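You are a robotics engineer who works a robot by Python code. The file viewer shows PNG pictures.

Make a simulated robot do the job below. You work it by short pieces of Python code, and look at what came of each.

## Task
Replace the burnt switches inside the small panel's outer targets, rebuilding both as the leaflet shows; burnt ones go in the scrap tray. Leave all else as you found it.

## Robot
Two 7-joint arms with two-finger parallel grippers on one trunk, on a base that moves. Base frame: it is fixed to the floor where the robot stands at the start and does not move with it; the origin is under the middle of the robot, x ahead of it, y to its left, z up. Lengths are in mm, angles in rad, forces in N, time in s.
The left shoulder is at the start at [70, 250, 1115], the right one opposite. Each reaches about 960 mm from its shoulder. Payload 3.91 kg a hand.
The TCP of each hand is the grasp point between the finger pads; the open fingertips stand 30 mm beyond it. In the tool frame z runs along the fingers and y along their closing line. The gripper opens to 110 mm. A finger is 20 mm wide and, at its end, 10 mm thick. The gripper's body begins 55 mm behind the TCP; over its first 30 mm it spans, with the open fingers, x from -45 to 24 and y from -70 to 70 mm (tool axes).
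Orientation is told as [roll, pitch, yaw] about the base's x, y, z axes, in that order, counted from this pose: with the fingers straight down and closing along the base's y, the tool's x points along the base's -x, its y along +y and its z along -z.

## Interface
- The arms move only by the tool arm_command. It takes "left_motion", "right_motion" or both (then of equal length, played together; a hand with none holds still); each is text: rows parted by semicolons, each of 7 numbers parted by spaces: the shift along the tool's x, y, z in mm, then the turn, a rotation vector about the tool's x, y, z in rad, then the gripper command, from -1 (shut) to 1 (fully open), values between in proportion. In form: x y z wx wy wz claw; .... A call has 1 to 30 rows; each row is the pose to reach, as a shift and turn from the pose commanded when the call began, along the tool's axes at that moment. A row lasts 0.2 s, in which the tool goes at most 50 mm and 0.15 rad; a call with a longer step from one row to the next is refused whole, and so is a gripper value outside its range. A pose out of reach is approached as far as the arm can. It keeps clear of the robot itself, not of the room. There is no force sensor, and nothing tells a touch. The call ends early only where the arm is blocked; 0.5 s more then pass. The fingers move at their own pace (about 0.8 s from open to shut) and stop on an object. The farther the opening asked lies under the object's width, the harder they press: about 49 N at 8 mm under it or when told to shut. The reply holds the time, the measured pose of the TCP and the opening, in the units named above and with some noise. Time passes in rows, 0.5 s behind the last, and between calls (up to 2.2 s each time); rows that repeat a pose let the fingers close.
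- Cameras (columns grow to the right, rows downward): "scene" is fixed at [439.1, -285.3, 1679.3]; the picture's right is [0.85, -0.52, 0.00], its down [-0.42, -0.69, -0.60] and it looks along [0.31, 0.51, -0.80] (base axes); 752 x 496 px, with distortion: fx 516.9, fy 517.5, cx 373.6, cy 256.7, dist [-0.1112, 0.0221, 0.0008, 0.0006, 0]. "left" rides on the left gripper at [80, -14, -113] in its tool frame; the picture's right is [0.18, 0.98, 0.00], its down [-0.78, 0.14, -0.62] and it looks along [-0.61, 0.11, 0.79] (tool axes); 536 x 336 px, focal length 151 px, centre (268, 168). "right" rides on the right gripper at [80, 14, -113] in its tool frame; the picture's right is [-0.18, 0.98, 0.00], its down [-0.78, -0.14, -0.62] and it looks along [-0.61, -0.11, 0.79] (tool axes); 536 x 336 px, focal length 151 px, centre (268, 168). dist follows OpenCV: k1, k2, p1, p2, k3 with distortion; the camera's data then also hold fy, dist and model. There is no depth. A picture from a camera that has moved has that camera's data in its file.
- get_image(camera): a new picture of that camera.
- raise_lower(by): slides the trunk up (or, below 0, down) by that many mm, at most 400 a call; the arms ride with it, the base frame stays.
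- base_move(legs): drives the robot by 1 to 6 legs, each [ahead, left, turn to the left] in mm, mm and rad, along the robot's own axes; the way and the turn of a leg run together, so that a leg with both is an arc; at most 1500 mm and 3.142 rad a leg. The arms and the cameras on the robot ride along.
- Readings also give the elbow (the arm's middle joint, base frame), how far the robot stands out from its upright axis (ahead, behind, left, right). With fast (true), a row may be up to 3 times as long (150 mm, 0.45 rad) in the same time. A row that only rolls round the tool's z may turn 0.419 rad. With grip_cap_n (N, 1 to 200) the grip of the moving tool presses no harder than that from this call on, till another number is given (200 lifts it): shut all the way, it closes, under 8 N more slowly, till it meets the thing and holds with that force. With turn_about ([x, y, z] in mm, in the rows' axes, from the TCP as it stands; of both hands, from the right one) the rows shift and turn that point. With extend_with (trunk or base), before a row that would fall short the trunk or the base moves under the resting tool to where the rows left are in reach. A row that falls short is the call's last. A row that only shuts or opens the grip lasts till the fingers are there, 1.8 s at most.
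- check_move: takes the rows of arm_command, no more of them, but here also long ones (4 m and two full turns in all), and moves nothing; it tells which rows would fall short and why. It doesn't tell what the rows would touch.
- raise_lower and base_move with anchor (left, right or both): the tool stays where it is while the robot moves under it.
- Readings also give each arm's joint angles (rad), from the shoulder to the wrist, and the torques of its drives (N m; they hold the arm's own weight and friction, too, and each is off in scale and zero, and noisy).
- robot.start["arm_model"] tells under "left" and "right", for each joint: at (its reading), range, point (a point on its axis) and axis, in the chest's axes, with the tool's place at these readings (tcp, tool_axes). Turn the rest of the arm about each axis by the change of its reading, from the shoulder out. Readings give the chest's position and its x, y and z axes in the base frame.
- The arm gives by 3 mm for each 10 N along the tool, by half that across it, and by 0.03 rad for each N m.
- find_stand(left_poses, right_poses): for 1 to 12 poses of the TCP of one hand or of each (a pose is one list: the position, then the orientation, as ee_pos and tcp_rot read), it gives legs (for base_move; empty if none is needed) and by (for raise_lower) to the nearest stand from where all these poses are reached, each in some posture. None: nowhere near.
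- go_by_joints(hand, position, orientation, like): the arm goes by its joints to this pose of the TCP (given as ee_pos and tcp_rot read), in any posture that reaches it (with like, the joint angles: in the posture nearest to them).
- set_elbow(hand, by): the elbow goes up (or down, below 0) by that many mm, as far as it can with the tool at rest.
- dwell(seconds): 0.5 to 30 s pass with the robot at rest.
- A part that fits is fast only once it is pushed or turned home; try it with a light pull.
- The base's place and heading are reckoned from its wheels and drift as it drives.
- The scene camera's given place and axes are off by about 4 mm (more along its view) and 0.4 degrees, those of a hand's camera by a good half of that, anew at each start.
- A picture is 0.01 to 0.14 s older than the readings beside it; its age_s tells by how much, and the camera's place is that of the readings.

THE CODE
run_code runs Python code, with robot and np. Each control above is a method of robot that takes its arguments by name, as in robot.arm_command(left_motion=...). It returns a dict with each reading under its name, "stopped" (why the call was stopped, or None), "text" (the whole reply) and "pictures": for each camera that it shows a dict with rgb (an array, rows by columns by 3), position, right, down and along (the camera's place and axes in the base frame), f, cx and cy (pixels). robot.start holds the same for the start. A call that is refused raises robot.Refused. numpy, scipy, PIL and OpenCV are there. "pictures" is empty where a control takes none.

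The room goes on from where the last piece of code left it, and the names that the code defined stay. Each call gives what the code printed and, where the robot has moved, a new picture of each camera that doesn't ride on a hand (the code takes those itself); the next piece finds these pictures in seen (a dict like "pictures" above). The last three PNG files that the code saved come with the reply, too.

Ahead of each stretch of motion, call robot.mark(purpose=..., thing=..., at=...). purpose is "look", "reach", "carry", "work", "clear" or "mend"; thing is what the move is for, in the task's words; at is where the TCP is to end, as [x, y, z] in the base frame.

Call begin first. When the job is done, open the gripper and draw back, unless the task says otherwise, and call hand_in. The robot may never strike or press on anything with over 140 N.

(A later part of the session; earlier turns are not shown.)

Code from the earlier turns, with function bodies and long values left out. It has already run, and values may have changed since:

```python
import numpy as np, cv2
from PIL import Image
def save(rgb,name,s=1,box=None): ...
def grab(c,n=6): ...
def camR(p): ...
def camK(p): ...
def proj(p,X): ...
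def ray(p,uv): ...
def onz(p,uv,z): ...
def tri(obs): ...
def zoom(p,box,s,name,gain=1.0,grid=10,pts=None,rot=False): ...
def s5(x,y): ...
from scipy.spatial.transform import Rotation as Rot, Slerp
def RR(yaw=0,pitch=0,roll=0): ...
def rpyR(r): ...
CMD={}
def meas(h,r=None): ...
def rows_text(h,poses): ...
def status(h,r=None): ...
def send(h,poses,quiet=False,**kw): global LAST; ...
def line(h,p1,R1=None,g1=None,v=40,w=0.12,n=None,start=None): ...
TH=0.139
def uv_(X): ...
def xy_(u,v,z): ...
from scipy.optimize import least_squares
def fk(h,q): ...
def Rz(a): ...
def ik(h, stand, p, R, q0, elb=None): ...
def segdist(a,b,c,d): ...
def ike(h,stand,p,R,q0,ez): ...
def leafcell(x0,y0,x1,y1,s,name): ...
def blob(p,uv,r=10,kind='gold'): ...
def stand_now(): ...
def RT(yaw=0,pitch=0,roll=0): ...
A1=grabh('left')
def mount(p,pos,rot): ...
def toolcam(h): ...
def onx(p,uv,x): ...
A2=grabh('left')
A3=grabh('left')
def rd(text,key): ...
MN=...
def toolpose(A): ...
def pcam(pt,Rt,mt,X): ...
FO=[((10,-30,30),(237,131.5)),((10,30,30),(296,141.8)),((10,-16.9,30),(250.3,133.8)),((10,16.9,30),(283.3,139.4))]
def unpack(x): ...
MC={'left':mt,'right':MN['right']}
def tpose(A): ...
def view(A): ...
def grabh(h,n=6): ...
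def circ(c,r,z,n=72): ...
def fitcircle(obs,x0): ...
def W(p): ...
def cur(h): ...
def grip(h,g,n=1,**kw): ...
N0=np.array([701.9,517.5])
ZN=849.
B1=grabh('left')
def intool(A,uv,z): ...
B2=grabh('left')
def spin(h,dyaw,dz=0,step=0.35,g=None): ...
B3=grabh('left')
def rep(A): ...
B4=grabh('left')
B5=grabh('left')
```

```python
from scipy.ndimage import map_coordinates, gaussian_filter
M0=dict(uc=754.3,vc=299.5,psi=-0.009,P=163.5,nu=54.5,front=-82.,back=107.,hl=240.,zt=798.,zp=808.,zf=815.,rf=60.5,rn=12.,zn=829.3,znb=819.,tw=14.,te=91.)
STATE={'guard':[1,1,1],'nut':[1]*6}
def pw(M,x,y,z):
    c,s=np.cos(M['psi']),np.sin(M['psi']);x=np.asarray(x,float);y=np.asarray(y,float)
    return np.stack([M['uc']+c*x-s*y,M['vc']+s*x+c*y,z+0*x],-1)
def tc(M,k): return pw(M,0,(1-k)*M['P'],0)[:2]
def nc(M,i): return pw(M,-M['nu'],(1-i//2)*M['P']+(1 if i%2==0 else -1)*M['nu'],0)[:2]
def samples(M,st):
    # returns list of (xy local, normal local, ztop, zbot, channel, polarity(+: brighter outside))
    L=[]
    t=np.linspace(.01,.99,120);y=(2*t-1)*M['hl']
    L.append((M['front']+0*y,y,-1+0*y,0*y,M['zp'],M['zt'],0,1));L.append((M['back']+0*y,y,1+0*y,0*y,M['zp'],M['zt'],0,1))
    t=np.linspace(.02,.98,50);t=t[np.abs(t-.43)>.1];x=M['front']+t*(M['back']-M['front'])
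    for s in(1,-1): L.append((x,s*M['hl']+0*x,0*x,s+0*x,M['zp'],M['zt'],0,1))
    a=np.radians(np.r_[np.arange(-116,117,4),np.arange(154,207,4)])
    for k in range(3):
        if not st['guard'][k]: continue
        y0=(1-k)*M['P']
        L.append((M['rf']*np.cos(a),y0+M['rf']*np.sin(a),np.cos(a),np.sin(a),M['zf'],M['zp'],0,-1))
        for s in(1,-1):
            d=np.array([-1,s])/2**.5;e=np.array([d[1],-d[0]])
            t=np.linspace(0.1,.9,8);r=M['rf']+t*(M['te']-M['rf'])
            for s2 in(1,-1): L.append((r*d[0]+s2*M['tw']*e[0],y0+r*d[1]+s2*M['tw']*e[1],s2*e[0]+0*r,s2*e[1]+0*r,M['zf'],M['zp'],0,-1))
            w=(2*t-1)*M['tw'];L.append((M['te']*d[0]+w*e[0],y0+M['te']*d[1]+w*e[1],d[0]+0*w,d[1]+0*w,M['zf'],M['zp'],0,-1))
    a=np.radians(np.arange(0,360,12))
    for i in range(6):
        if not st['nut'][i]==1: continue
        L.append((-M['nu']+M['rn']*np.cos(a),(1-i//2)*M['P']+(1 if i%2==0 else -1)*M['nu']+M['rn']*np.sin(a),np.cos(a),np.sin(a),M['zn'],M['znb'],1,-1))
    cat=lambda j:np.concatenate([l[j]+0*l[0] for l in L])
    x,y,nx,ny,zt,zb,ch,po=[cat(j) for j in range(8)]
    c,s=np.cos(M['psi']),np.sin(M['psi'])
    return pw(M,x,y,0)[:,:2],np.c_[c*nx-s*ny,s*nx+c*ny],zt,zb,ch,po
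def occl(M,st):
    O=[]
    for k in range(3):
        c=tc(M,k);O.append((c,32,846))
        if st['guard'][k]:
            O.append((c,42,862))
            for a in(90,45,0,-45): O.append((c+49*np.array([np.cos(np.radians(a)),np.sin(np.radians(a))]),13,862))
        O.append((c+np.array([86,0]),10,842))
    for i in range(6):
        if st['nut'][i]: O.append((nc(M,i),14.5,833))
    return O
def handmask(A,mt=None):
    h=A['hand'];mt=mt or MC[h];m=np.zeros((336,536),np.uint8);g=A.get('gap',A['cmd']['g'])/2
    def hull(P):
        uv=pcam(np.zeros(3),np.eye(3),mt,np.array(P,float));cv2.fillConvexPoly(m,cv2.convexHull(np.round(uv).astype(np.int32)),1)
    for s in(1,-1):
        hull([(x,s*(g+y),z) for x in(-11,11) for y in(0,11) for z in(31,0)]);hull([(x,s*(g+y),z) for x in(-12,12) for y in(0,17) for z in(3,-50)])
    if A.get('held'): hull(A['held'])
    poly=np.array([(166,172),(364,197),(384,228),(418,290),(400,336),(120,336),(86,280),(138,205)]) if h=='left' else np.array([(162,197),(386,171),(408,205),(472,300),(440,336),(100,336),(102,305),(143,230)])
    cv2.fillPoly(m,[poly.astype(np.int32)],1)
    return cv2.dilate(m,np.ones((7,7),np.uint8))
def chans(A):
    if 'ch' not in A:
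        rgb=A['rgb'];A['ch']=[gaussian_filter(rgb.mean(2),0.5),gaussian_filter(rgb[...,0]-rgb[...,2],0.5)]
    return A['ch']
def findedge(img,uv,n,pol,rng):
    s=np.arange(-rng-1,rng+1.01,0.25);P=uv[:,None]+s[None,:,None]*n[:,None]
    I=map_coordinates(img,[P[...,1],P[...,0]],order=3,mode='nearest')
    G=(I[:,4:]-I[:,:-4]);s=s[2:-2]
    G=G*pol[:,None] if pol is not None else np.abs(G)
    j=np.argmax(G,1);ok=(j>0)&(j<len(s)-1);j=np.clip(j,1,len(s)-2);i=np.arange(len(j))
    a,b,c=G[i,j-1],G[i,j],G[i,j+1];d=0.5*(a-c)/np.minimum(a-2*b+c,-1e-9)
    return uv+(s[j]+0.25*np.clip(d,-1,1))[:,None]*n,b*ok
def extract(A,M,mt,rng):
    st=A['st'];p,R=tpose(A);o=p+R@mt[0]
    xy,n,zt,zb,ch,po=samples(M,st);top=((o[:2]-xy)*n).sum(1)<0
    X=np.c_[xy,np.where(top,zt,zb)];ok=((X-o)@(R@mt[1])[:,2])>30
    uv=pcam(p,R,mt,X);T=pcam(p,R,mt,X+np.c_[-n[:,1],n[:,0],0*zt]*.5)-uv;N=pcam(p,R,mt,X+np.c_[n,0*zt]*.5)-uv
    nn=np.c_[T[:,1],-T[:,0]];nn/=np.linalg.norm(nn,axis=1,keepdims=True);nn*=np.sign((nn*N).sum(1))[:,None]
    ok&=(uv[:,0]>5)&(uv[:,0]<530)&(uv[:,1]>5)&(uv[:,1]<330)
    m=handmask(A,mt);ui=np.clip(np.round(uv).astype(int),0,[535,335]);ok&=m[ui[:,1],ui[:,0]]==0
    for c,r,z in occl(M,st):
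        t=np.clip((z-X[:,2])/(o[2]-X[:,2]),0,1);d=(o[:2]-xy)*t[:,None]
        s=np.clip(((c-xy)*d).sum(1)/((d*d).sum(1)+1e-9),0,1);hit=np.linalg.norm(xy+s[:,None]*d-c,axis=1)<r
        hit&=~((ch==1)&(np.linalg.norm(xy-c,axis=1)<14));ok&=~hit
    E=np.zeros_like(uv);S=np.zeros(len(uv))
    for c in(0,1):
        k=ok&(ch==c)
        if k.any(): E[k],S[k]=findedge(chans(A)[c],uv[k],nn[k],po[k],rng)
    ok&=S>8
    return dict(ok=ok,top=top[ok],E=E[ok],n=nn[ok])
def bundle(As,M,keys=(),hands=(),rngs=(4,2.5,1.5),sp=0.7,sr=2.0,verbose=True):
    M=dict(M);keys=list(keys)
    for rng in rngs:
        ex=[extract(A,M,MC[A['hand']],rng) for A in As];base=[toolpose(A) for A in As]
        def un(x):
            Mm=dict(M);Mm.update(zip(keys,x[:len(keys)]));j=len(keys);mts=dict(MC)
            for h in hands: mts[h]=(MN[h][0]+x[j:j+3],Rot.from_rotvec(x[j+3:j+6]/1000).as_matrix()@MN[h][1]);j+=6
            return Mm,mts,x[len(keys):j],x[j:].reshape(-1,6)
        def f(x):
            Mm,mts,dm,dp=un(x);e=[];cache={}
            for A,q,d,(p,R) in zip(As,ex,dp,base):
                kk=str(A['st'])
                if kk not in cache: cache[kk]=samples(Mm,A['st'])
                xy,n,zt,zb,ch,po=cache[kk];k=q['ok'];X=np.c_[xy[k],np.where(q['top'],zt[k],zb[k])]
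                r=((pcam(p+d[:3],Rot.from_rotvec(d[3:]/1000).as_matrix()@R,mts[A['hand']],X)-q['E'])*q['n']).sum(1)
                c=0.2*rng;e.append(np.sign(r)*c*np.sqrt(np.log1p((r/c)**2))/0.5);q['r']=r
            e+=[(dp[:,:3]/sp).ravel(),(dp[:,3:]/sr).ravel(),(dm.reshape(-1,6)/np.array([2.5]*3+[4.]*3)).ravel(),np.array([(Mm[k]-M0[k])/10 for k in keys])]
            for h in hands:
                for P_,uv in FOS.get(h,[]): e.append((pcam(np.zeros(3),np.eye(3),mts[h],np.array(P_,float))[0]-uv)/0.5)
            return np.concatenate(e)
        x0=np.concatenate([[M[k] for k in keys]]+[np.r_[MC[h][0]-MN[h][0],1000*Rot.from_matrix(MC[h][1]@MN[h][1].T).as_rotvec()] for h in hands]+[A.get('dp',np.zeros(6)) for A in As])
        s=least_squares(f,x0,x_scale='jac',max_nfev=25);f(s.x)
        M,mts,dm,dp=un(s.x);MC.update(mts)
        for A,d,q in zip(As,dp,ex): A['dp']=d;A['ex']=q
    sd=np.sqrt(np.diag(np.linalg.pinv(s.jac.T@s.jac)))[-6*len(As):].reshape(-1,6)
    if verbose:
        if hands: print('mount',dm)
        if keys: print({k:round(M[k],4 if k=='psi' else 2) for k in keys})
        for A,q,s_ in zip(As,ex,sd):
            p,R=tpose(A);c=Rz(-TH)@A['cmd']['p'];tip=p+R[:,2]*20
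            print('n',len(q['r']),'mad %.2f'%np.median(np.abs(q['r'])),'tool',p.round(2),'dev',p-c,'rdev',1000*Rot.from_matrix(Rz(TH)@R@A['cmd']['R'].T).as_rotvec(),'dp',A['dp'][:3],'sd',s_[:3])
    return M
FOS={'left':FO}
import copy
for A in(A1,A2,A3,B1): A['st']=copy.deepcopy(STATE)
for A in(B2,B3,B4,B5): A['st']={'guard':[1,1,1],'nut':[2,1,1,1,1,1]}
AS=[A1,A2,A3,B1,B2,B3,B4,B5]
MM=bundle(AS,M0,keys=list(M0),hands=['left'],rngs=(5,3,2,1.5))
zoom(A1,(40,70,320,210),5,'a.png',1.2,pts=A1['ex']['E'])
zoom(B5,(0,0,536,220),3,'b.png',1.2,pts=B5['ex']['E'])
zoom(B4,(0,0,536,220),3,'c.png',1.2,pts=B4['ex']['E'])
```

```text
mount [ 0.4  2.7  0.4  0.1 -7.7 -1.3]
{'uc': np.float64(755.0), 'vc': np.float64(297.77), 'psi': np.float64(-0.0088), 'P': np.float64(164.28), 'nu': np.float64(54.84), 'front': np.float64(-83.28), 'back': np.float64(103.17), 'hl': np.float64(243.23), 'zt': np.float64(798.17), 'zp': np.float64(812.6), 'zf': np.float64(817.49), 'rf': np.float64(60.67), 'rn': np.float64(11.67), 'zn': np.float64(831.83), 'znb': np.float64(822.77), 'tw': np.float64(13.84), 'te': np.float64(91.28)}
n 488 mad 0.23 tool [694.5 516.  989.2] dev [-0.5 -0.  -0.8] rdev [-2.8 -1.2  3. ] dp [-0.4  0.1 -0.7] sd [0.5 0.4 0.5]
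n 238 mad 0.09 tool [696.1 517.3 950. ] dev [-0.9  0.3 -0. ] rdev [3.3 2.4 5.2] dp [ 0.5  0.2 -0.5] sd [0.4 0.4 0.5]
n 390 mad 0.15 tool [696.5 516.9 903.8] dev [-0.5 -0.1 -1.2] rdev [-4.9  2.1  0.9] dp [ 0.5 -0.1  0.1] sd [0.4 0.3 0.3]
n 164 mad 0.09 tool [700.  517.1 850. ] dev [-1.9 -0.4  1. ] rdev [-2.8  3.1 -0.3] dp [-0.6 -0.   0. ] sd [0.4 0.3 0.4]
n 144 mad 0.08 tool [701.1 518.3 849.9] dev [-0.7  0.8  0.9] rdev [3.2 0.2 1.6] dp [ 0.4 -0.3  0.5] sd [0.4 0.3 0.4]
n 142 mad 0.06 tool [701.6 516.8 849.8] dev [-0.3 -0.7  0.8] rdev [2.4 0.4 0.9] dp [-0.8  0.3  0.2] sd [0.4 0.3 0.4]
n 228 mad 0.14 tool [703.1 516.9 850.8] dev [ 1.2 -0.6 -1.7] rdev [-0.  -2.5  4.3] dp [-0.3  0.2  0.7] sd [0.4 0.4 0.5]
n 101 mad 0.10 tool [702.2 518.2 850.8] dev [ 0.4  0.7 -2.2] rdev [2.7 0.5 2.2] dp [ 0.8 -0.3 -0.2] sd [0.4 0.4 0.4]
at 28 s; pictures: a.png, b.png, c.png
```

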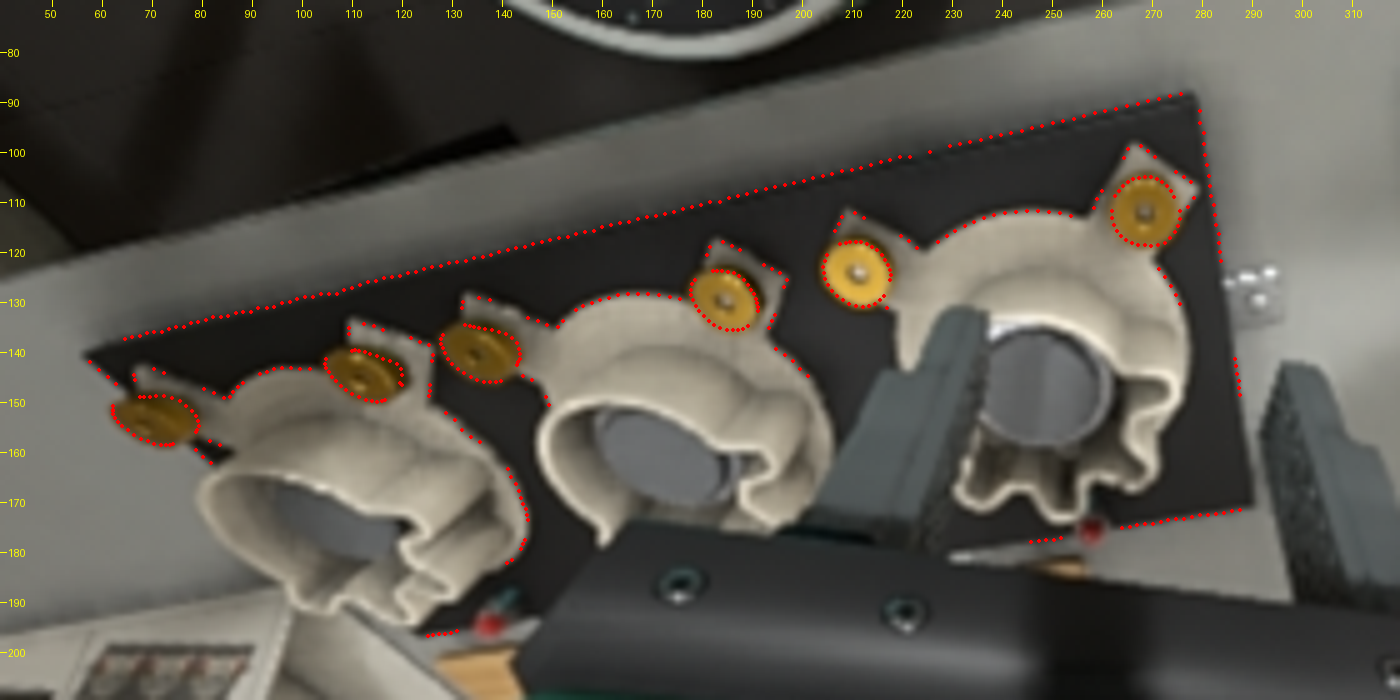

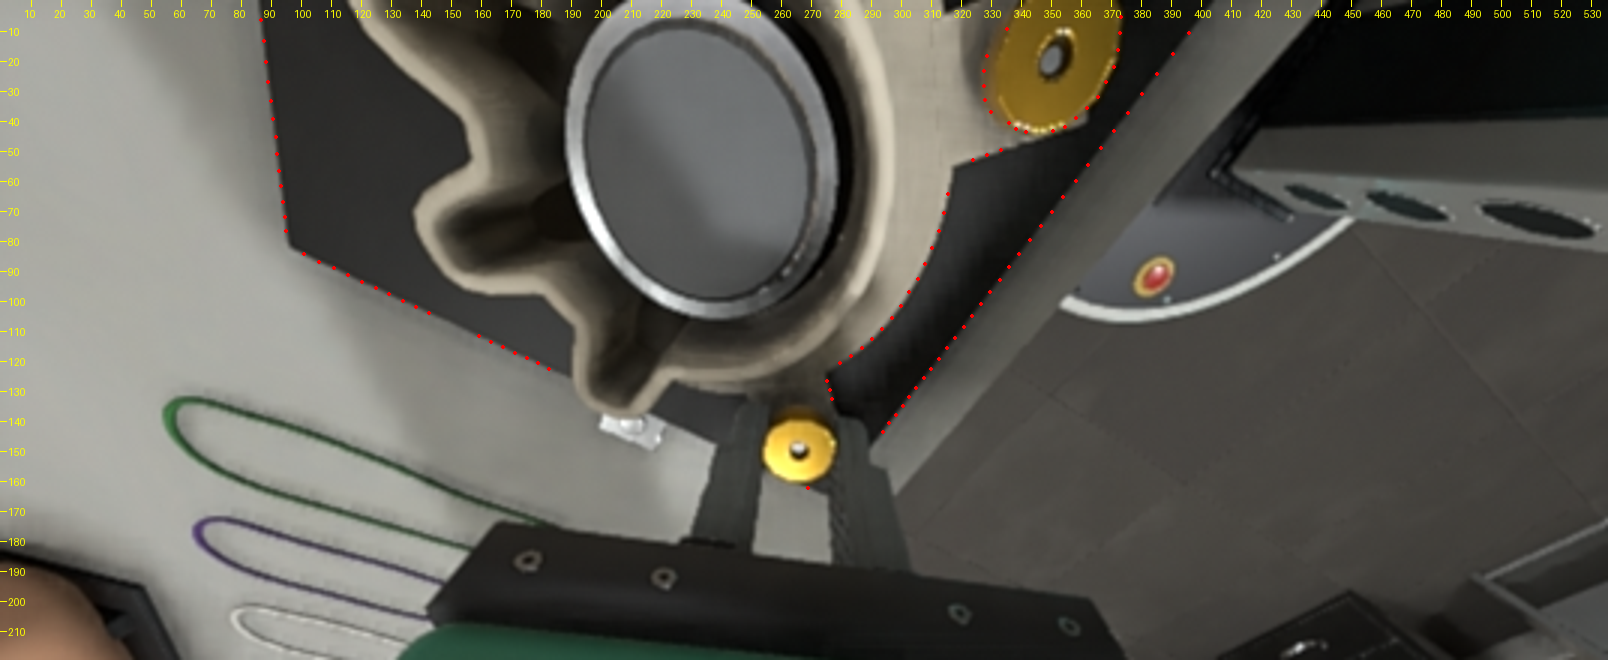

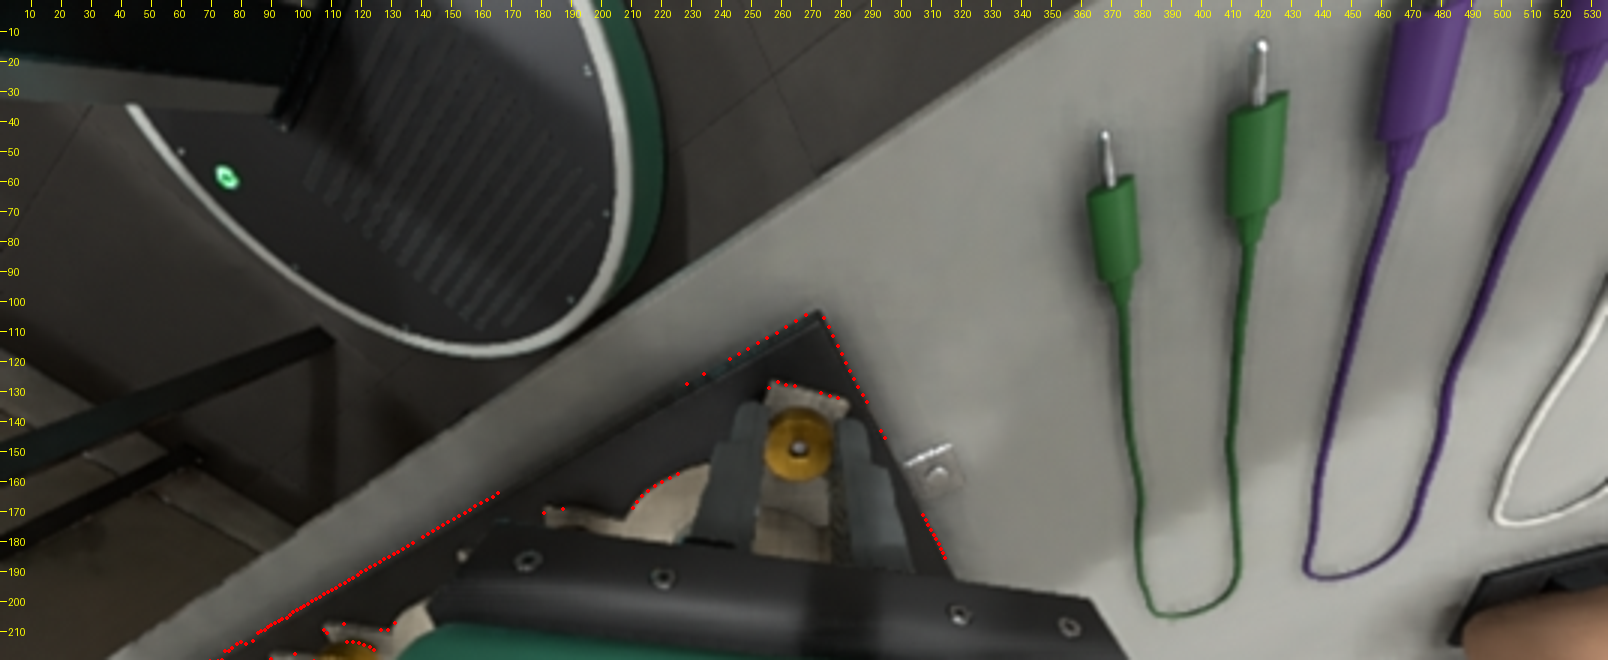

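```python
def strip(As,box,s,name,gain=1.5):
    ims=[]
    for A in As:
        c=np.clip(A['rgb'][box[1]:box[3],box[0]:box[2]]*gain,0,255).astype(np.uint8)
        ims.append(np.array(Image.fromarray(c).resize((c.shape[1]*s,c.shape[0]*s),Image.BICUBIC)))
    Image.fromarray(np.hstack(ims)).save(name)
strip([B1,B2,B3,B4,B5],(252,130,280,164),11,'a.png',1.7)
for A in [B1,B2,B3,B4,B5]:
    print(A['rgb'][143:156,265:267,2].mean(1).round(0))
    print('   ',(A['rgb'][143:164,265:267,0]-A['rgb'][143:164,265:267,2]).mean(1).round(0))
```

```text
[45. 17. 15. 22.  6.  0.  0.  1.  0.  6. 23. 14. 16.]
    [99. 85. 71. 56. 41. 22. 20. 25. 28. 44. 54. 63. 73. 82. 84. 71. 45. 19.  5.  2.  3.]
[14.  7.  0.  1.  3.  2.  3.  3.  0.  0.  4.  6.  7.]
    [58. 50. 39. 31. 26. 21. 20. 24. 27. 32. 42. 49. 58. 65. 67. 61. 45. 24.  8.  2.  2.]
[ 9.  9.  8. 13. 19. 29. 35. 26.  3.  5. 23. 12.  8.]
    [50. 49. 46. 40. 28. 15.  9. 13. 25. 40. 51. 53. 51. 49. 48. 46. 38. 25. 12.  4.  1.]
[ 4.  7.  8. 15. 48. 89. 91. 60.  9. 15. 45. 31. 24.]
    [57. 56. 51. 40. 23.  9.  2.  8. 28. 56. 79. 88. 88. 86. 84. 77. 61. 37. 19. 12. 10.]
[ 51.  50.  58.  72.  94. 165. 181. 118.  28.   0.  37.  90.  89.]
    [136. 136. 131. 110.  68.  28.   8.  10.  29.  50. 103. 135. 152. 156. 154. 145. 118.  73.  32.  12.   7.]
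at 28 s; pictures: a.png
```

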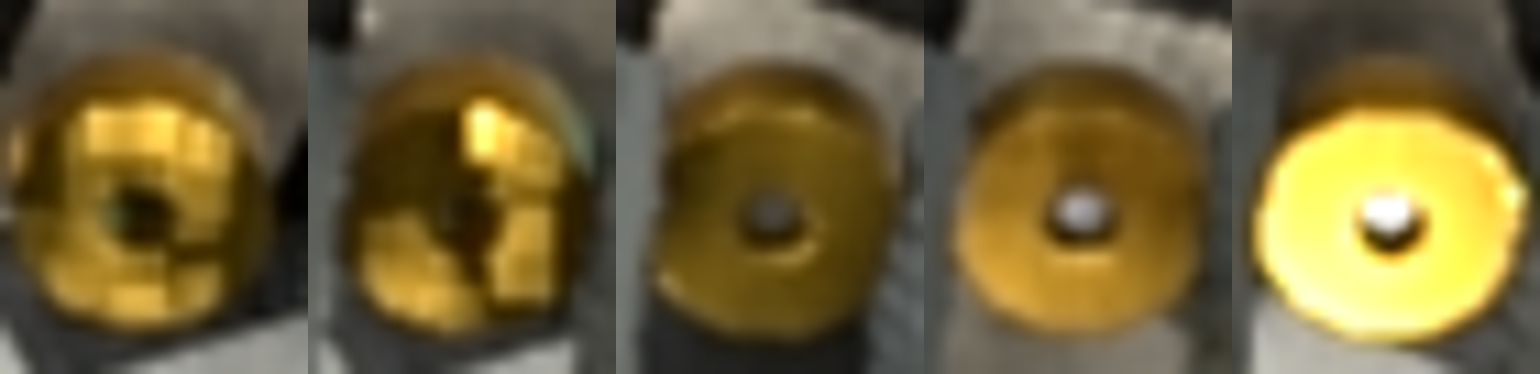

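```python
send('left',line('left',W([*N0,858]),n=4))
B6=grabh('left');B6['st']=B5['st'];bundle([B6],MM)
strip([B5,B6],(235,115,300,175),10,'a.png',1.2)
```

```text
left t 29.0 pos [623.6 611.3 851.5] rot [0.001, -0.004, 2.043] err [ 0.2  1.5 -6.5] rerr(mrad) [3.1 2.7 4. ] gap 21.9 stopped None
   q [1.044, 1.216, -1.621, 2.201, 1.08, -1.257, 2.824] tq [21.24, 12.4, 10.34, 11.42, 0.75, -0.37, -0.06] elbow [359.6, 839.6, 1167.7]
n 101 mad 0.11 tool [702.4 518.3 850.9] dev [ 0.5  0.8 -7.1] rdev [2.9 2.7 4.1] dp [ 0.6 -0.7 -0.2] sd [0.2 0.2 0.2]
at 29 s; pictures: scene, a.png
```

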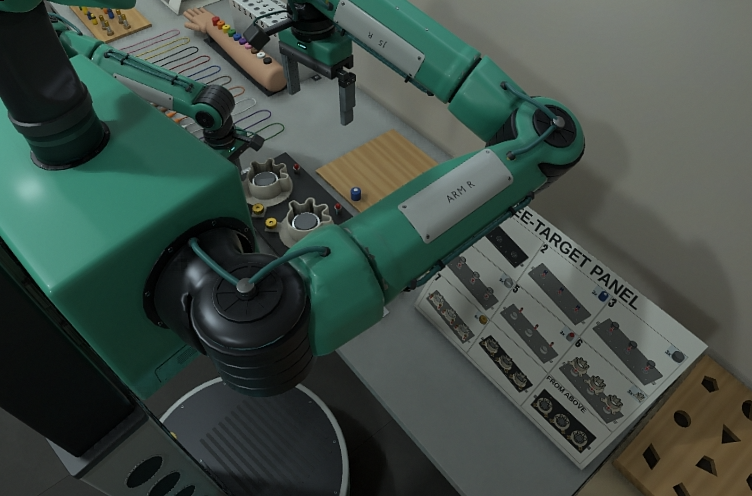

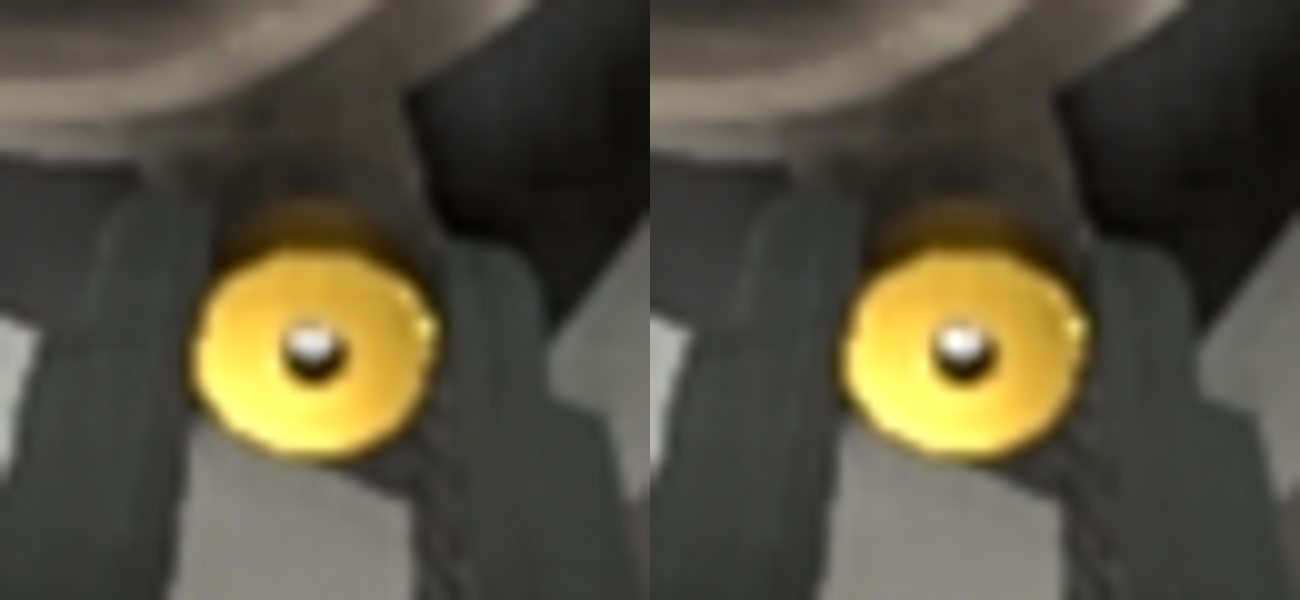

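```python
def hold(h,g,n=1): return [(CMD[h]['p'],CMD[h]['R'],g)]*n
def spin_from(st,dyaw,dz=0,step=0.41,g=None):
    p0,Ra,g0=st;n=max(1,int(np.ceil(abs(dyaw)/step)))
    return [(p0+np.array([0,0,dz*i/n]),Rz(dyaw*i/n)@Ra,g0 if g is None else g) for i in range(1,n+1)]
def now(h): return (CMD[h]['p'],CMD[h]['R'],CMD[h]['g'])
send('left',line('left',W([*N0,850.3]),n=1),quiet=True)
grip('left',32,quiet=True)
send('left',spin_from(now('left'),-5.7))
B7=grabh('left');B7['st']=B5['st']
grip('left',0)
send('left',[(W([*N0,853.5]),CMD['left']['R'],0)]+spin_from((W([*N0,853.5]),CMD['left']['R'],0),2.85,0.4))
B8=grabh('left');B8['st']=B5['st'];bundle([B7,B8],MM)
strip([B7,B8],(235,115,300,175),10,'a.png',1.2)
```

```text
left t 33.8 pos [624.1 611.4 851.1] rot [0.005, 0.0, 2.62] err [0.7 1.6 0.8] rerr(mrad) [-4.3  2.5 -2.2] gap 31.8 stopped None
   q [1.513, 1.161, -2.169, 2.194, 1.134, -1.07, -2.798] tq [16.01, 3.81, 5.96, 4.67, 0.03, 0.22, -0.01] elbow [397.6, 843.9, 1230.3]
left t 34.3 pos [623.  610.7 851.7] rot [-0.001, 0.0, 2.62] err [-0.4  0.9  1.4] rerr(mrad) [ 0.9 -0.5 -2.2] gap 23.2 stopped None
   q [1.513, 1.159, -2.171, 2.197, 1.124, -1.072, -2.787] tq [15.34, 2.84, 5.63, 5.0, -0.06, 0.01, -0.03] elbow [402.0, 843.7, 1229.8]
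left t 36.5 pos [624.7 609.3 851.7] rot [0.0, -0.007, -0.807] err [ 1.3 -0.5 -2.2] rerr(mrad) [-5.1 -4.8  4. ] gap 22.1 stopped None
   q [1.295, 1.203, -1.904, 2.203, 1.107, -1.162, 0.019] tq [15.39, 10.76, 6.48, 5.03, 0.14, -1.98, 0.05] elbow [379.6, 844.9, 1195.8]
n 144 mad 0.08 tool [701.7 519.2 851.3] dev [-0.2  1.7  1. ] rdev [-5.1  3.2 -1.2] dp [ 0.2 -0.3  0.9] sd [0.2 0.1 0.2]
n 56 mad 0.11 tool [701.9 516.  851.5] dev [ 0.  -1.5 -2.4] rdev [-5.4 -4.1  5. ] dp [-0.7 -0.5  0.1] sd [0.2 0.2 0.7]
at 36 s; pictures: scene, a.png
```

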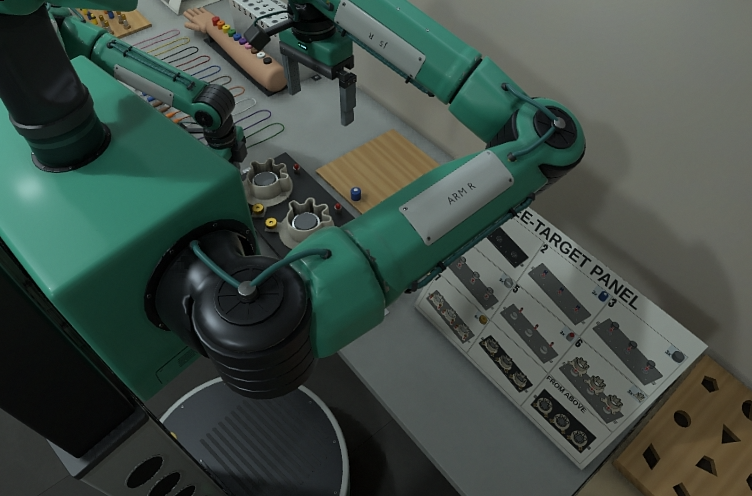

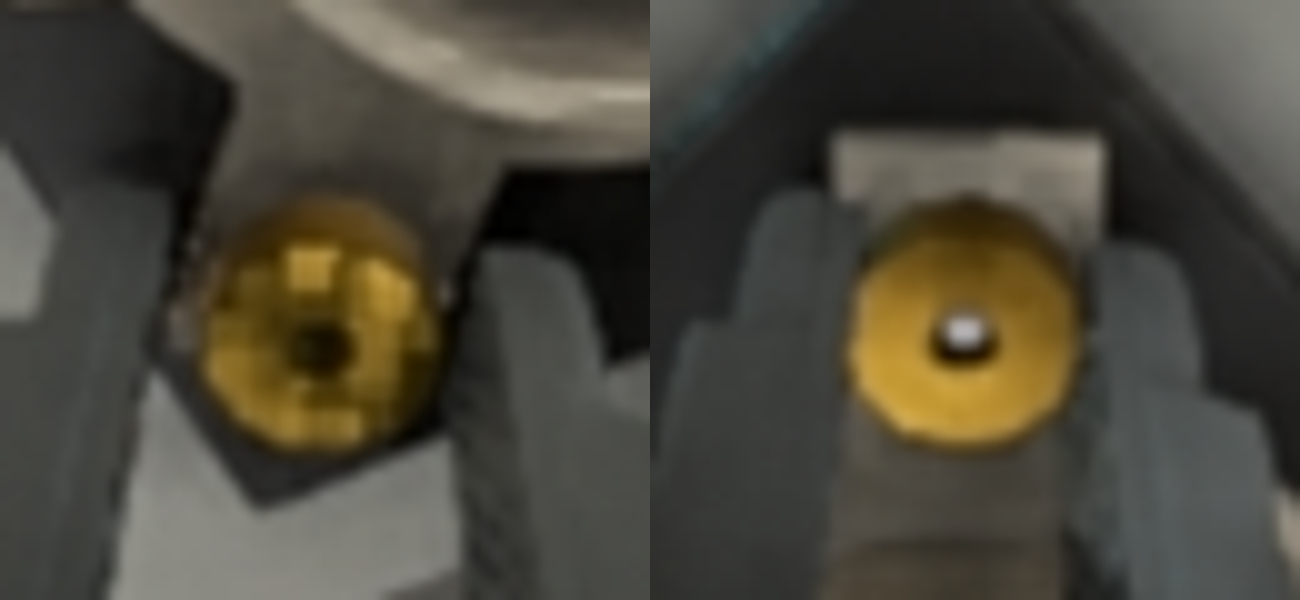

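```python
send('left',spin_from(now('left'),2.85,0.6))
B9=grabh('left');B9['st']=B5['st'];bundle([B9],MM)
strip([B5,B9],(235,115,300,175),10,'a.png',1.2)
```

```text
left t 38.3 pos [623.1 611.1 852.5] rot [-0.001, -0.003, 2.045] err [-0.3  1.3 -2. ] rerr(mrad) [3.1 0.5 6. ] gap 22.1 stopped None
   q [1.066, 1.216, -1.649, 2.197, 1.08, -1.244, 2.833] tq [16.54, 8.88, 7.7, 10.19, 0.96, 0.67, 0.03] elbow [360.1, 840.7, 1172.3]
n 102 mad 0.09 tool [702.1 518.7 853. ] dev [ 0.2  1.2 -1.5] rdev [ 4.2 -0.4  7.3] dp [ 0.5 -0.4  0.2] sd [0.2 0.2 0.2]
at 38 s; pictures: scene, a.png
```

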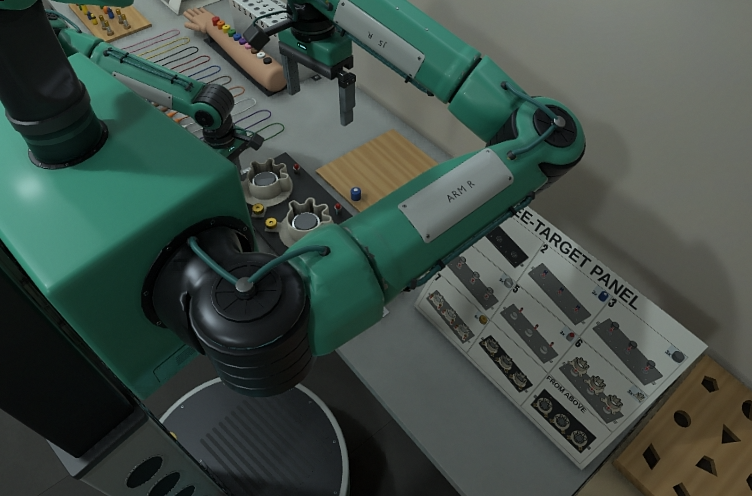

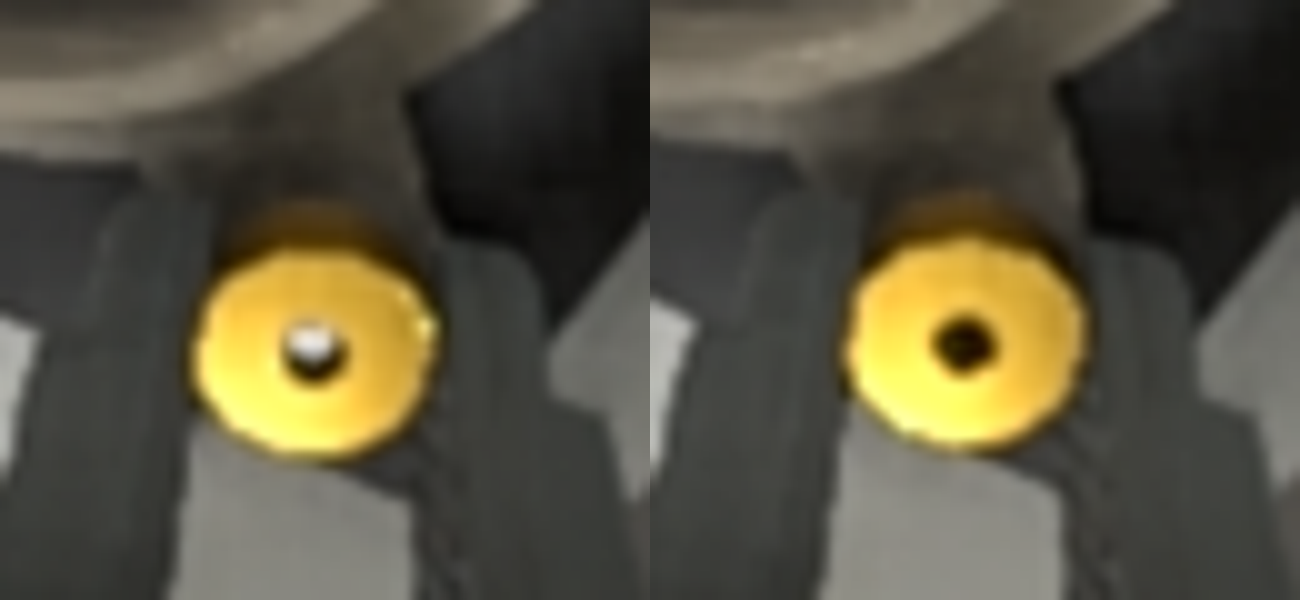

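```python
send('left',line('left',W([*N0,858]),n=2))
B10=grabh('left');B10['st']=B5['st'];bundle([B10],MM)
strip([B9,B10],(235,115,300,175),10,'a.png',1.2)
```

```text
left t 38.8 pos [623.1 611.1 852.5] rot [0.001, -0.003, 2.047] err [-0.3  1.3 -5.5] rerr(mrad) [2.2 2.3 8. ] gap 22.1 stopped None
   q [1.066, 1.218, -1.649, 2.201, 1.079, -1.244, 2.834] tq [17.14, 10.89, 8.49, 11.01, 0.81, 0.31, 0.07] elbow [362.5, 838.4, 1173.2]
n 103 mad 0.09 tool [702.2 518.7 853. ] dev [ 0.3  1.2 -5. ] rdev [3.8 0.5 9.4] dp [ 0.6 -0.3  0.3] sd [0.2 0.2 0.2]
at 39 s; pictures: scene, a.png
```

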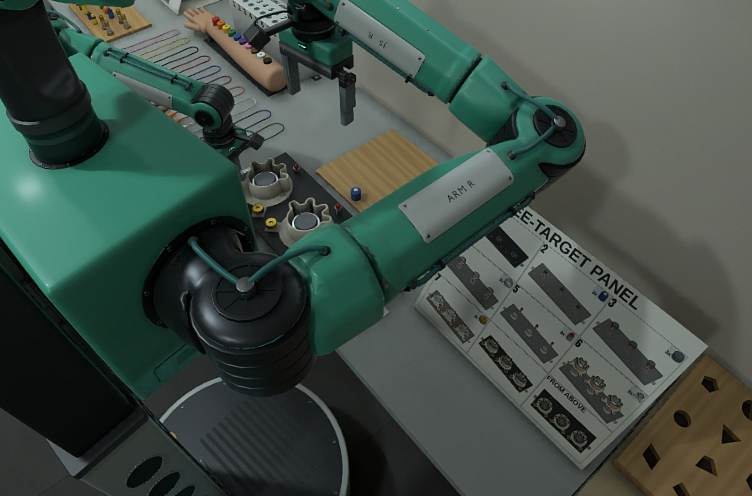

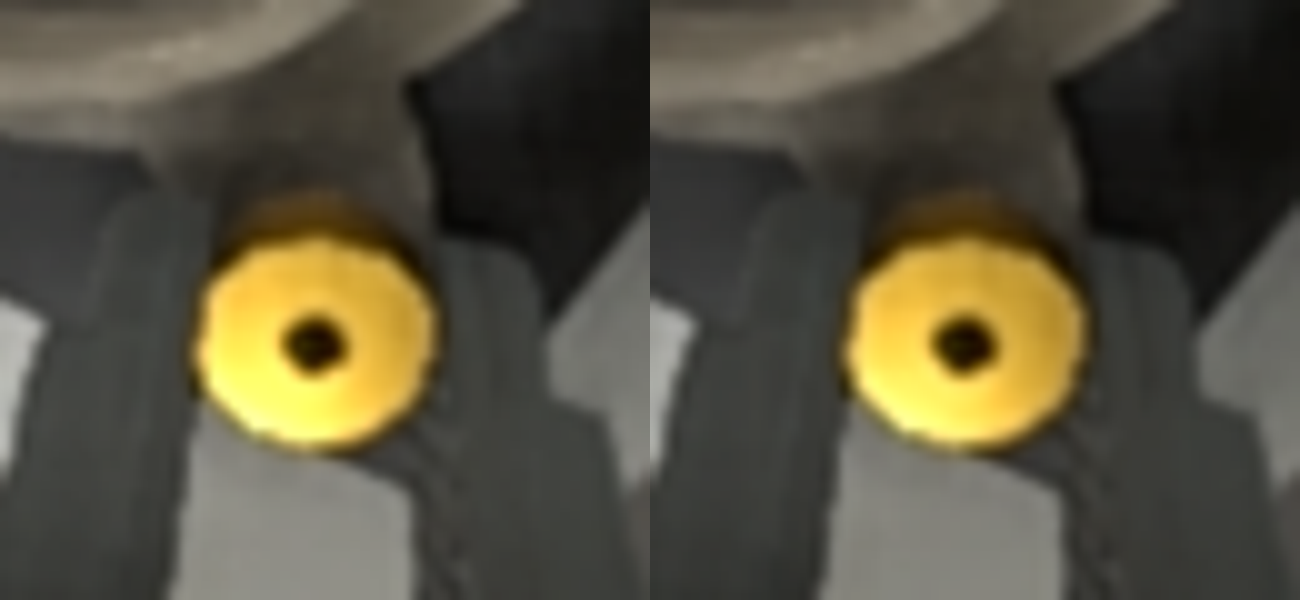

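```python
def track(h,st=None,v=True):
    A=grabh(h,4);A['st']=copy.deepcopy(st or STATE);bundle([A],MM,verbose=v);return A
STATE['nut'][0]=2
send('left',line('left',W([*N0,852.5]),n=1),quiet=True)
grip('left',32,quiet=True)
send('left',spin_from(now('left'),-5.7,-1.0),quiet=True)
grip('left',0)
B11=track('left')
s0=(W([*N0,855.5]),CMD['left']['R'],0)
send('left',spin_from(s0,2.0,0.5))
B12=track('left')
strip([B11,B12],(235,115,300,175),10,'a.png',1.2)
```

```text
left t 43.6 pos [622.6 610.5 851.4] rot [0.001, -0.002, 2.621] err [-0.8  0.7 -0.1] rerr(mrad) [ 0.1  2.2 -1.2] gap 23.1 stopped None
   q [1.541, 1.157, -2.194, 2.203, 1.136, -1.072, -2.784] tq [14.27, 2.5, 5.33, 6.14, 0.61, 0.37, 0.0] elbow [402.2, 842.9, 1229.6]
n 146 mad 0.09 tool [701.1 518.6 852.5] dev [-0.8  1.1  1. ] rdev [-0.5  2.7  0.8] dp [ 0.2 -0.2  0.9] sd [0.2 0.1 0.2]
Traceback (most recent call last):
  File "code31", line 11, in <module>
    send('left',spin_from(s0,2.0,0.5))
    ~~~~^^^^^^^^^^^^^^^^^^^^^^^^^^^^^^
  File "code6", line 27, in send
    r=robot.arm_command(**{h+'_motion':rows_text(h,poses)},**kw)
Refused: row 1 steps farther than a row can; nothing moved
at 44 s; pictures: scene
```

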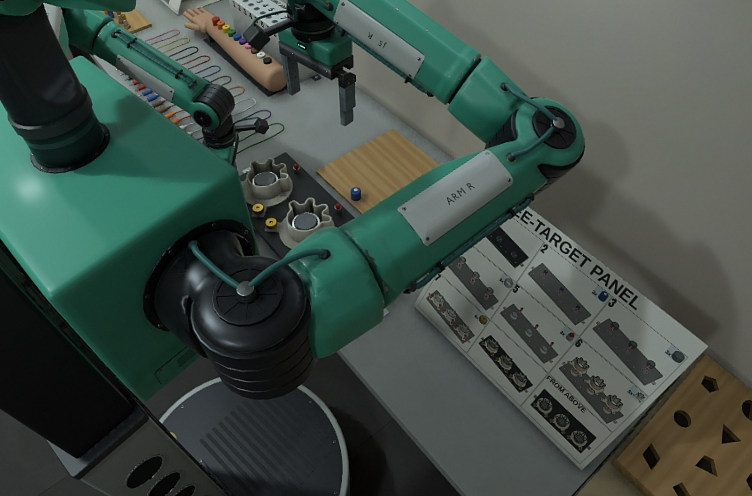

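```python
s0=(W([*N0,855.5]),Rz(0.14)@CMD['left']['R'],0)
send('left',[s0]+spin_from(s0,2.0,0.5))
B12=track('left')
strip([B11,B12],(235,115,300,175),10,'a.png',1.2)
```

```text
left t 45.3 pos [624.4 609.7 854.1] rot [0.0, -0.006, -1.521] err [ 1.  -0.1 -1.9] rerr(mrad) [-6.  -0.3  0. ] gap 22.0 stopped None
   q [1.344, 1.194, -1.969, 2.199, 1.114, -1.14, -0.682] tq [18.62, 9.93, 7.33, 7.28, 0.37, -1.49, 0.0] elbow [383.3, 846.7, 1206.5]
n 89 mad 0.11 tool [702.2 516.6 853.3] dev [ 0.3 -0.9 -2.7] rdev [-6.1 -0.4  0.2] dp [ 0.3  0.1 -0.4] sd [0.2 0.2 0.3]
at 45 s; pictures: scene, a.png
```

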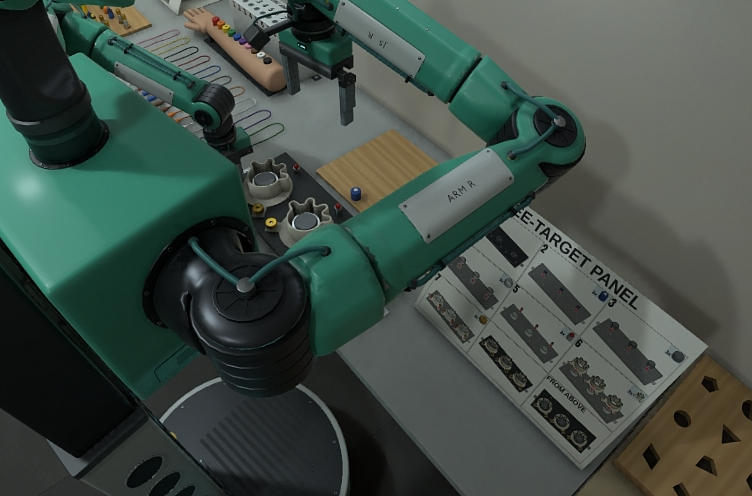

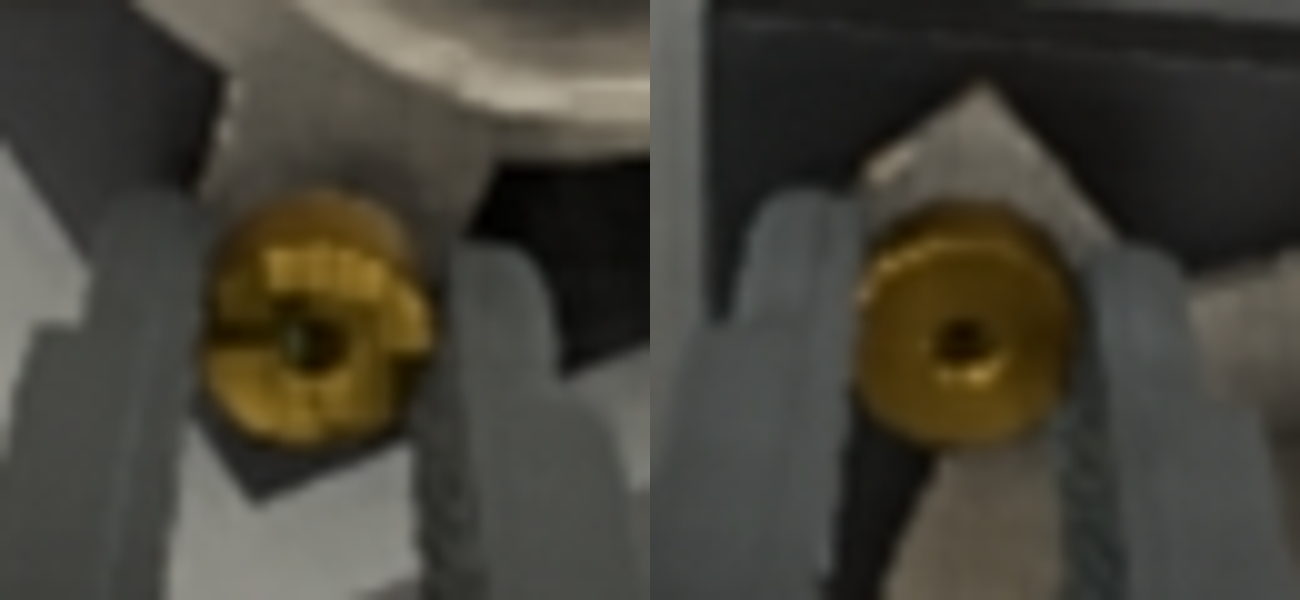

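```python
send('left',spin_from(now('left'),3.56,1.5))
B13=track('left')
strip([B10,B13],(235,115,300,175),10,'a.png',1.2)
```

```text
left t 47.7 pos [623.9 610.4 853.1] rot [-0.003, -0.005, 2.047] err [ 0.5  0.6 -4.4] rerr(mrad) [ 5.8 -0.4  8. ] gap 22.0 stopped None
   q [1.091, 1.216, -1.67, 2.204, 1.086, -1.246, 2.84] tq [16.84, 9.4, 8.73, 10.85, 1.13, 1.16, -0.01] elbow [362.7, 841.4, 1173.6]
n 105 mad 0.07 tool [702.1 518.3 854. ] dev [ 0.2  0.8 -3.5] rdev [ 5.8 -0.8  9.7] dp [0.5 0.2 0.7] sd [0.2 0.2 0.2]
at 48 s; pictures: scene, a.png
```

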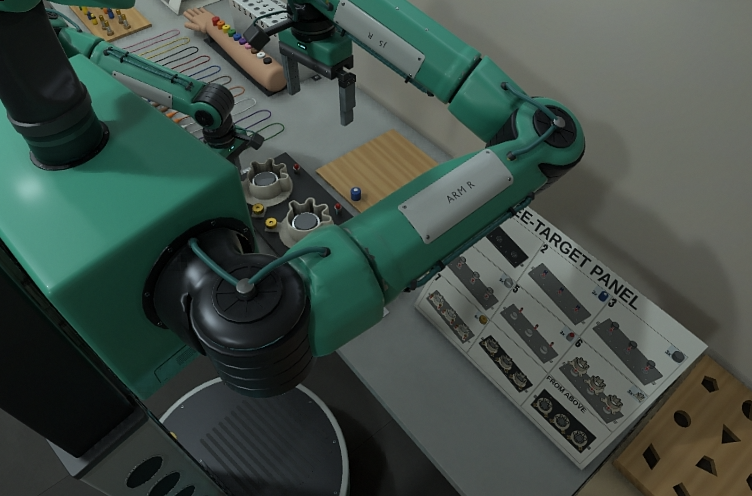

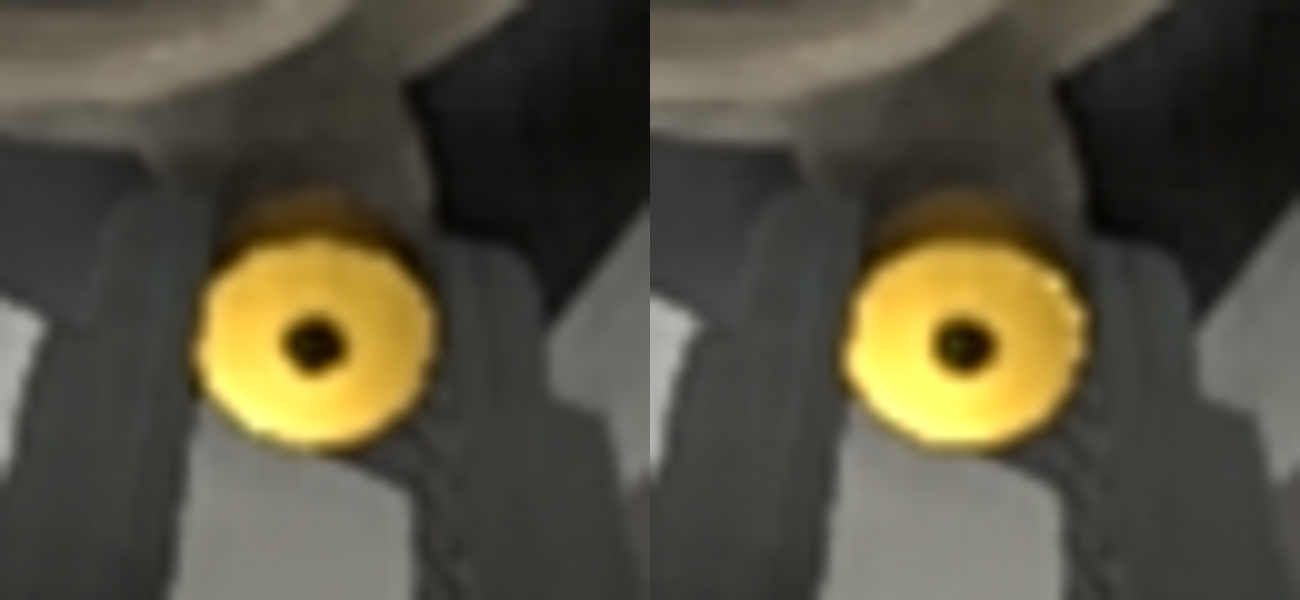

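```python
send('left',line('left',W([*N0,853.5]),n=1),quiet=True)
grip('left',32,quiet=True)
send('left',spin_from(now('left'),-5.7,-1.0),quiet=True)
grip('left',0,quiet=True)
s0=(W([*N0,857]),Rz(0.14)@CMD['left']['R'],0)
send('left',[s0]+spin_from(s0,2.45,0.8))
B14=track('left')
strip([B12,B14],(235,115,300,175),10,'a.png',1.2)
```

```text
left t 54.8 pos [624.3 608.4 853.5] rot [0.0, -0.002, -1.065] err [ 0.9 -1.4 -4.3] rerr(mrad) [-1.8 -1.   6. ] gap 22.0 stopped None
   q [1.349, 1.199, -1.955, 2.211, 1.121, -1.157, -0.229] tq [16.72, 9.16, 7.41, 8.59, 0.63, -0.9, 0.06] elbow [378.4, 843.8, 1204.0]
n 82 mad 0.10 tool [702.4 516.2 854.9] dev [ 0.5 -1.3 -2.9] rdev [-2.2 -2.1  5.4] dp [-0.8  0.1  0.7] sd [0.2 0.2 0.4]
at 55 s; pictures: scene, a.png
```

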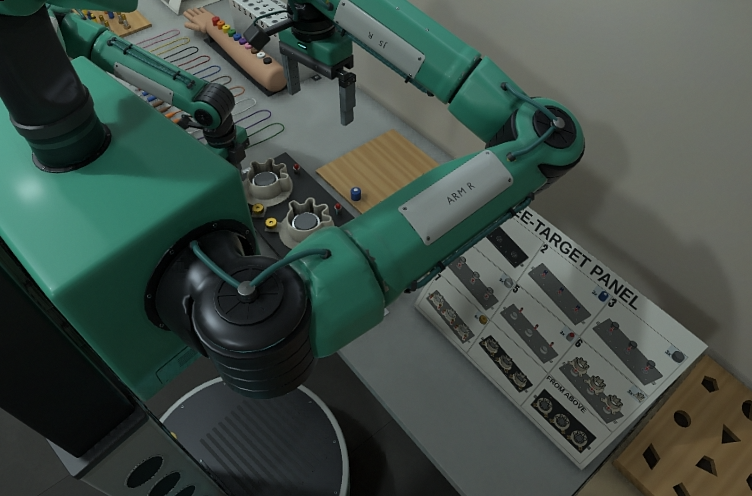

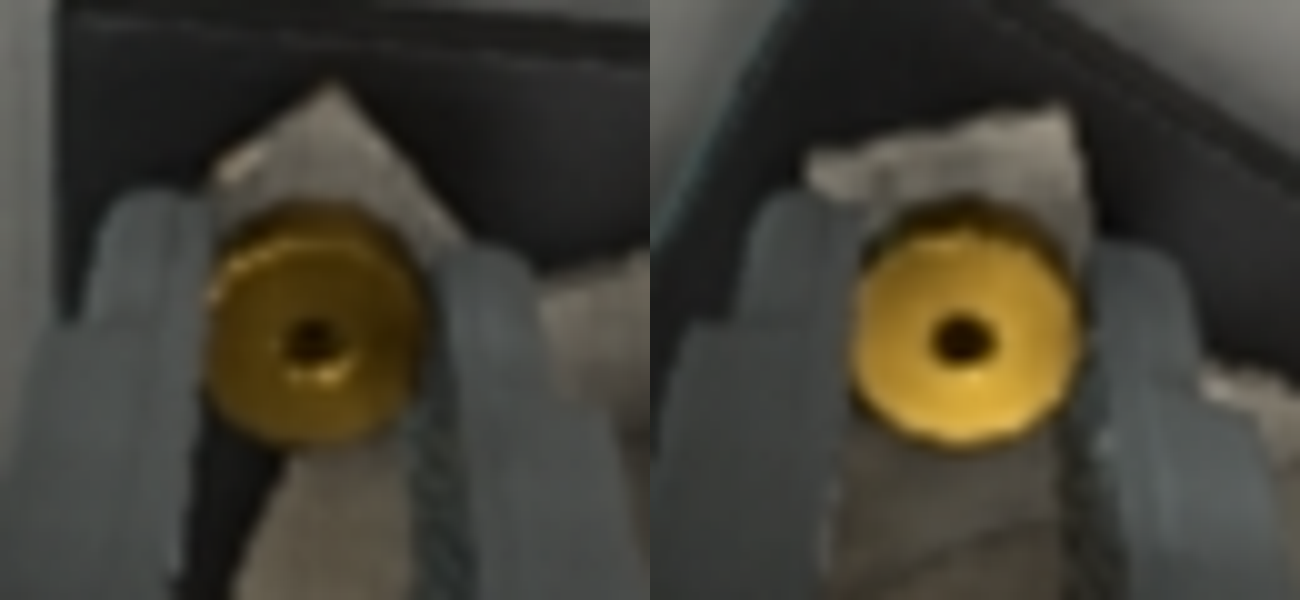

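```python
send('left',spin_from(now('left'),3.11,1.0))
B15=track('left')
strip([B13,B15],(235,115,300,175),10,'a.png',1.2)
```

```text
left t 56.8 pos [624.9 610.5 859.9] rot [0.002, -0.004, 2.047] err [1.5 0.7 1.1] rerr(mrad) [2.7 3.6 8. ] gap 22.0 stopped None
   q [1.105, 1.222, -1.667, 2.211, 1.103, -1.255, 2.836] tq [12.63, 8.88, 5.99, 8.22, 0.84, 0.29, -0.06] elbow [363.4, 839.5, 1178.1]
n 108 mad 0.08 tool [702.3 517.7 860.1] dev [0.4 0.2 1.3] rdev [2.9 3.4 8.7] dp [-0.1 -0.4  0. ] sd [0.2 0.2 0.2]
at 57 s; pictures: scene, a.png
```

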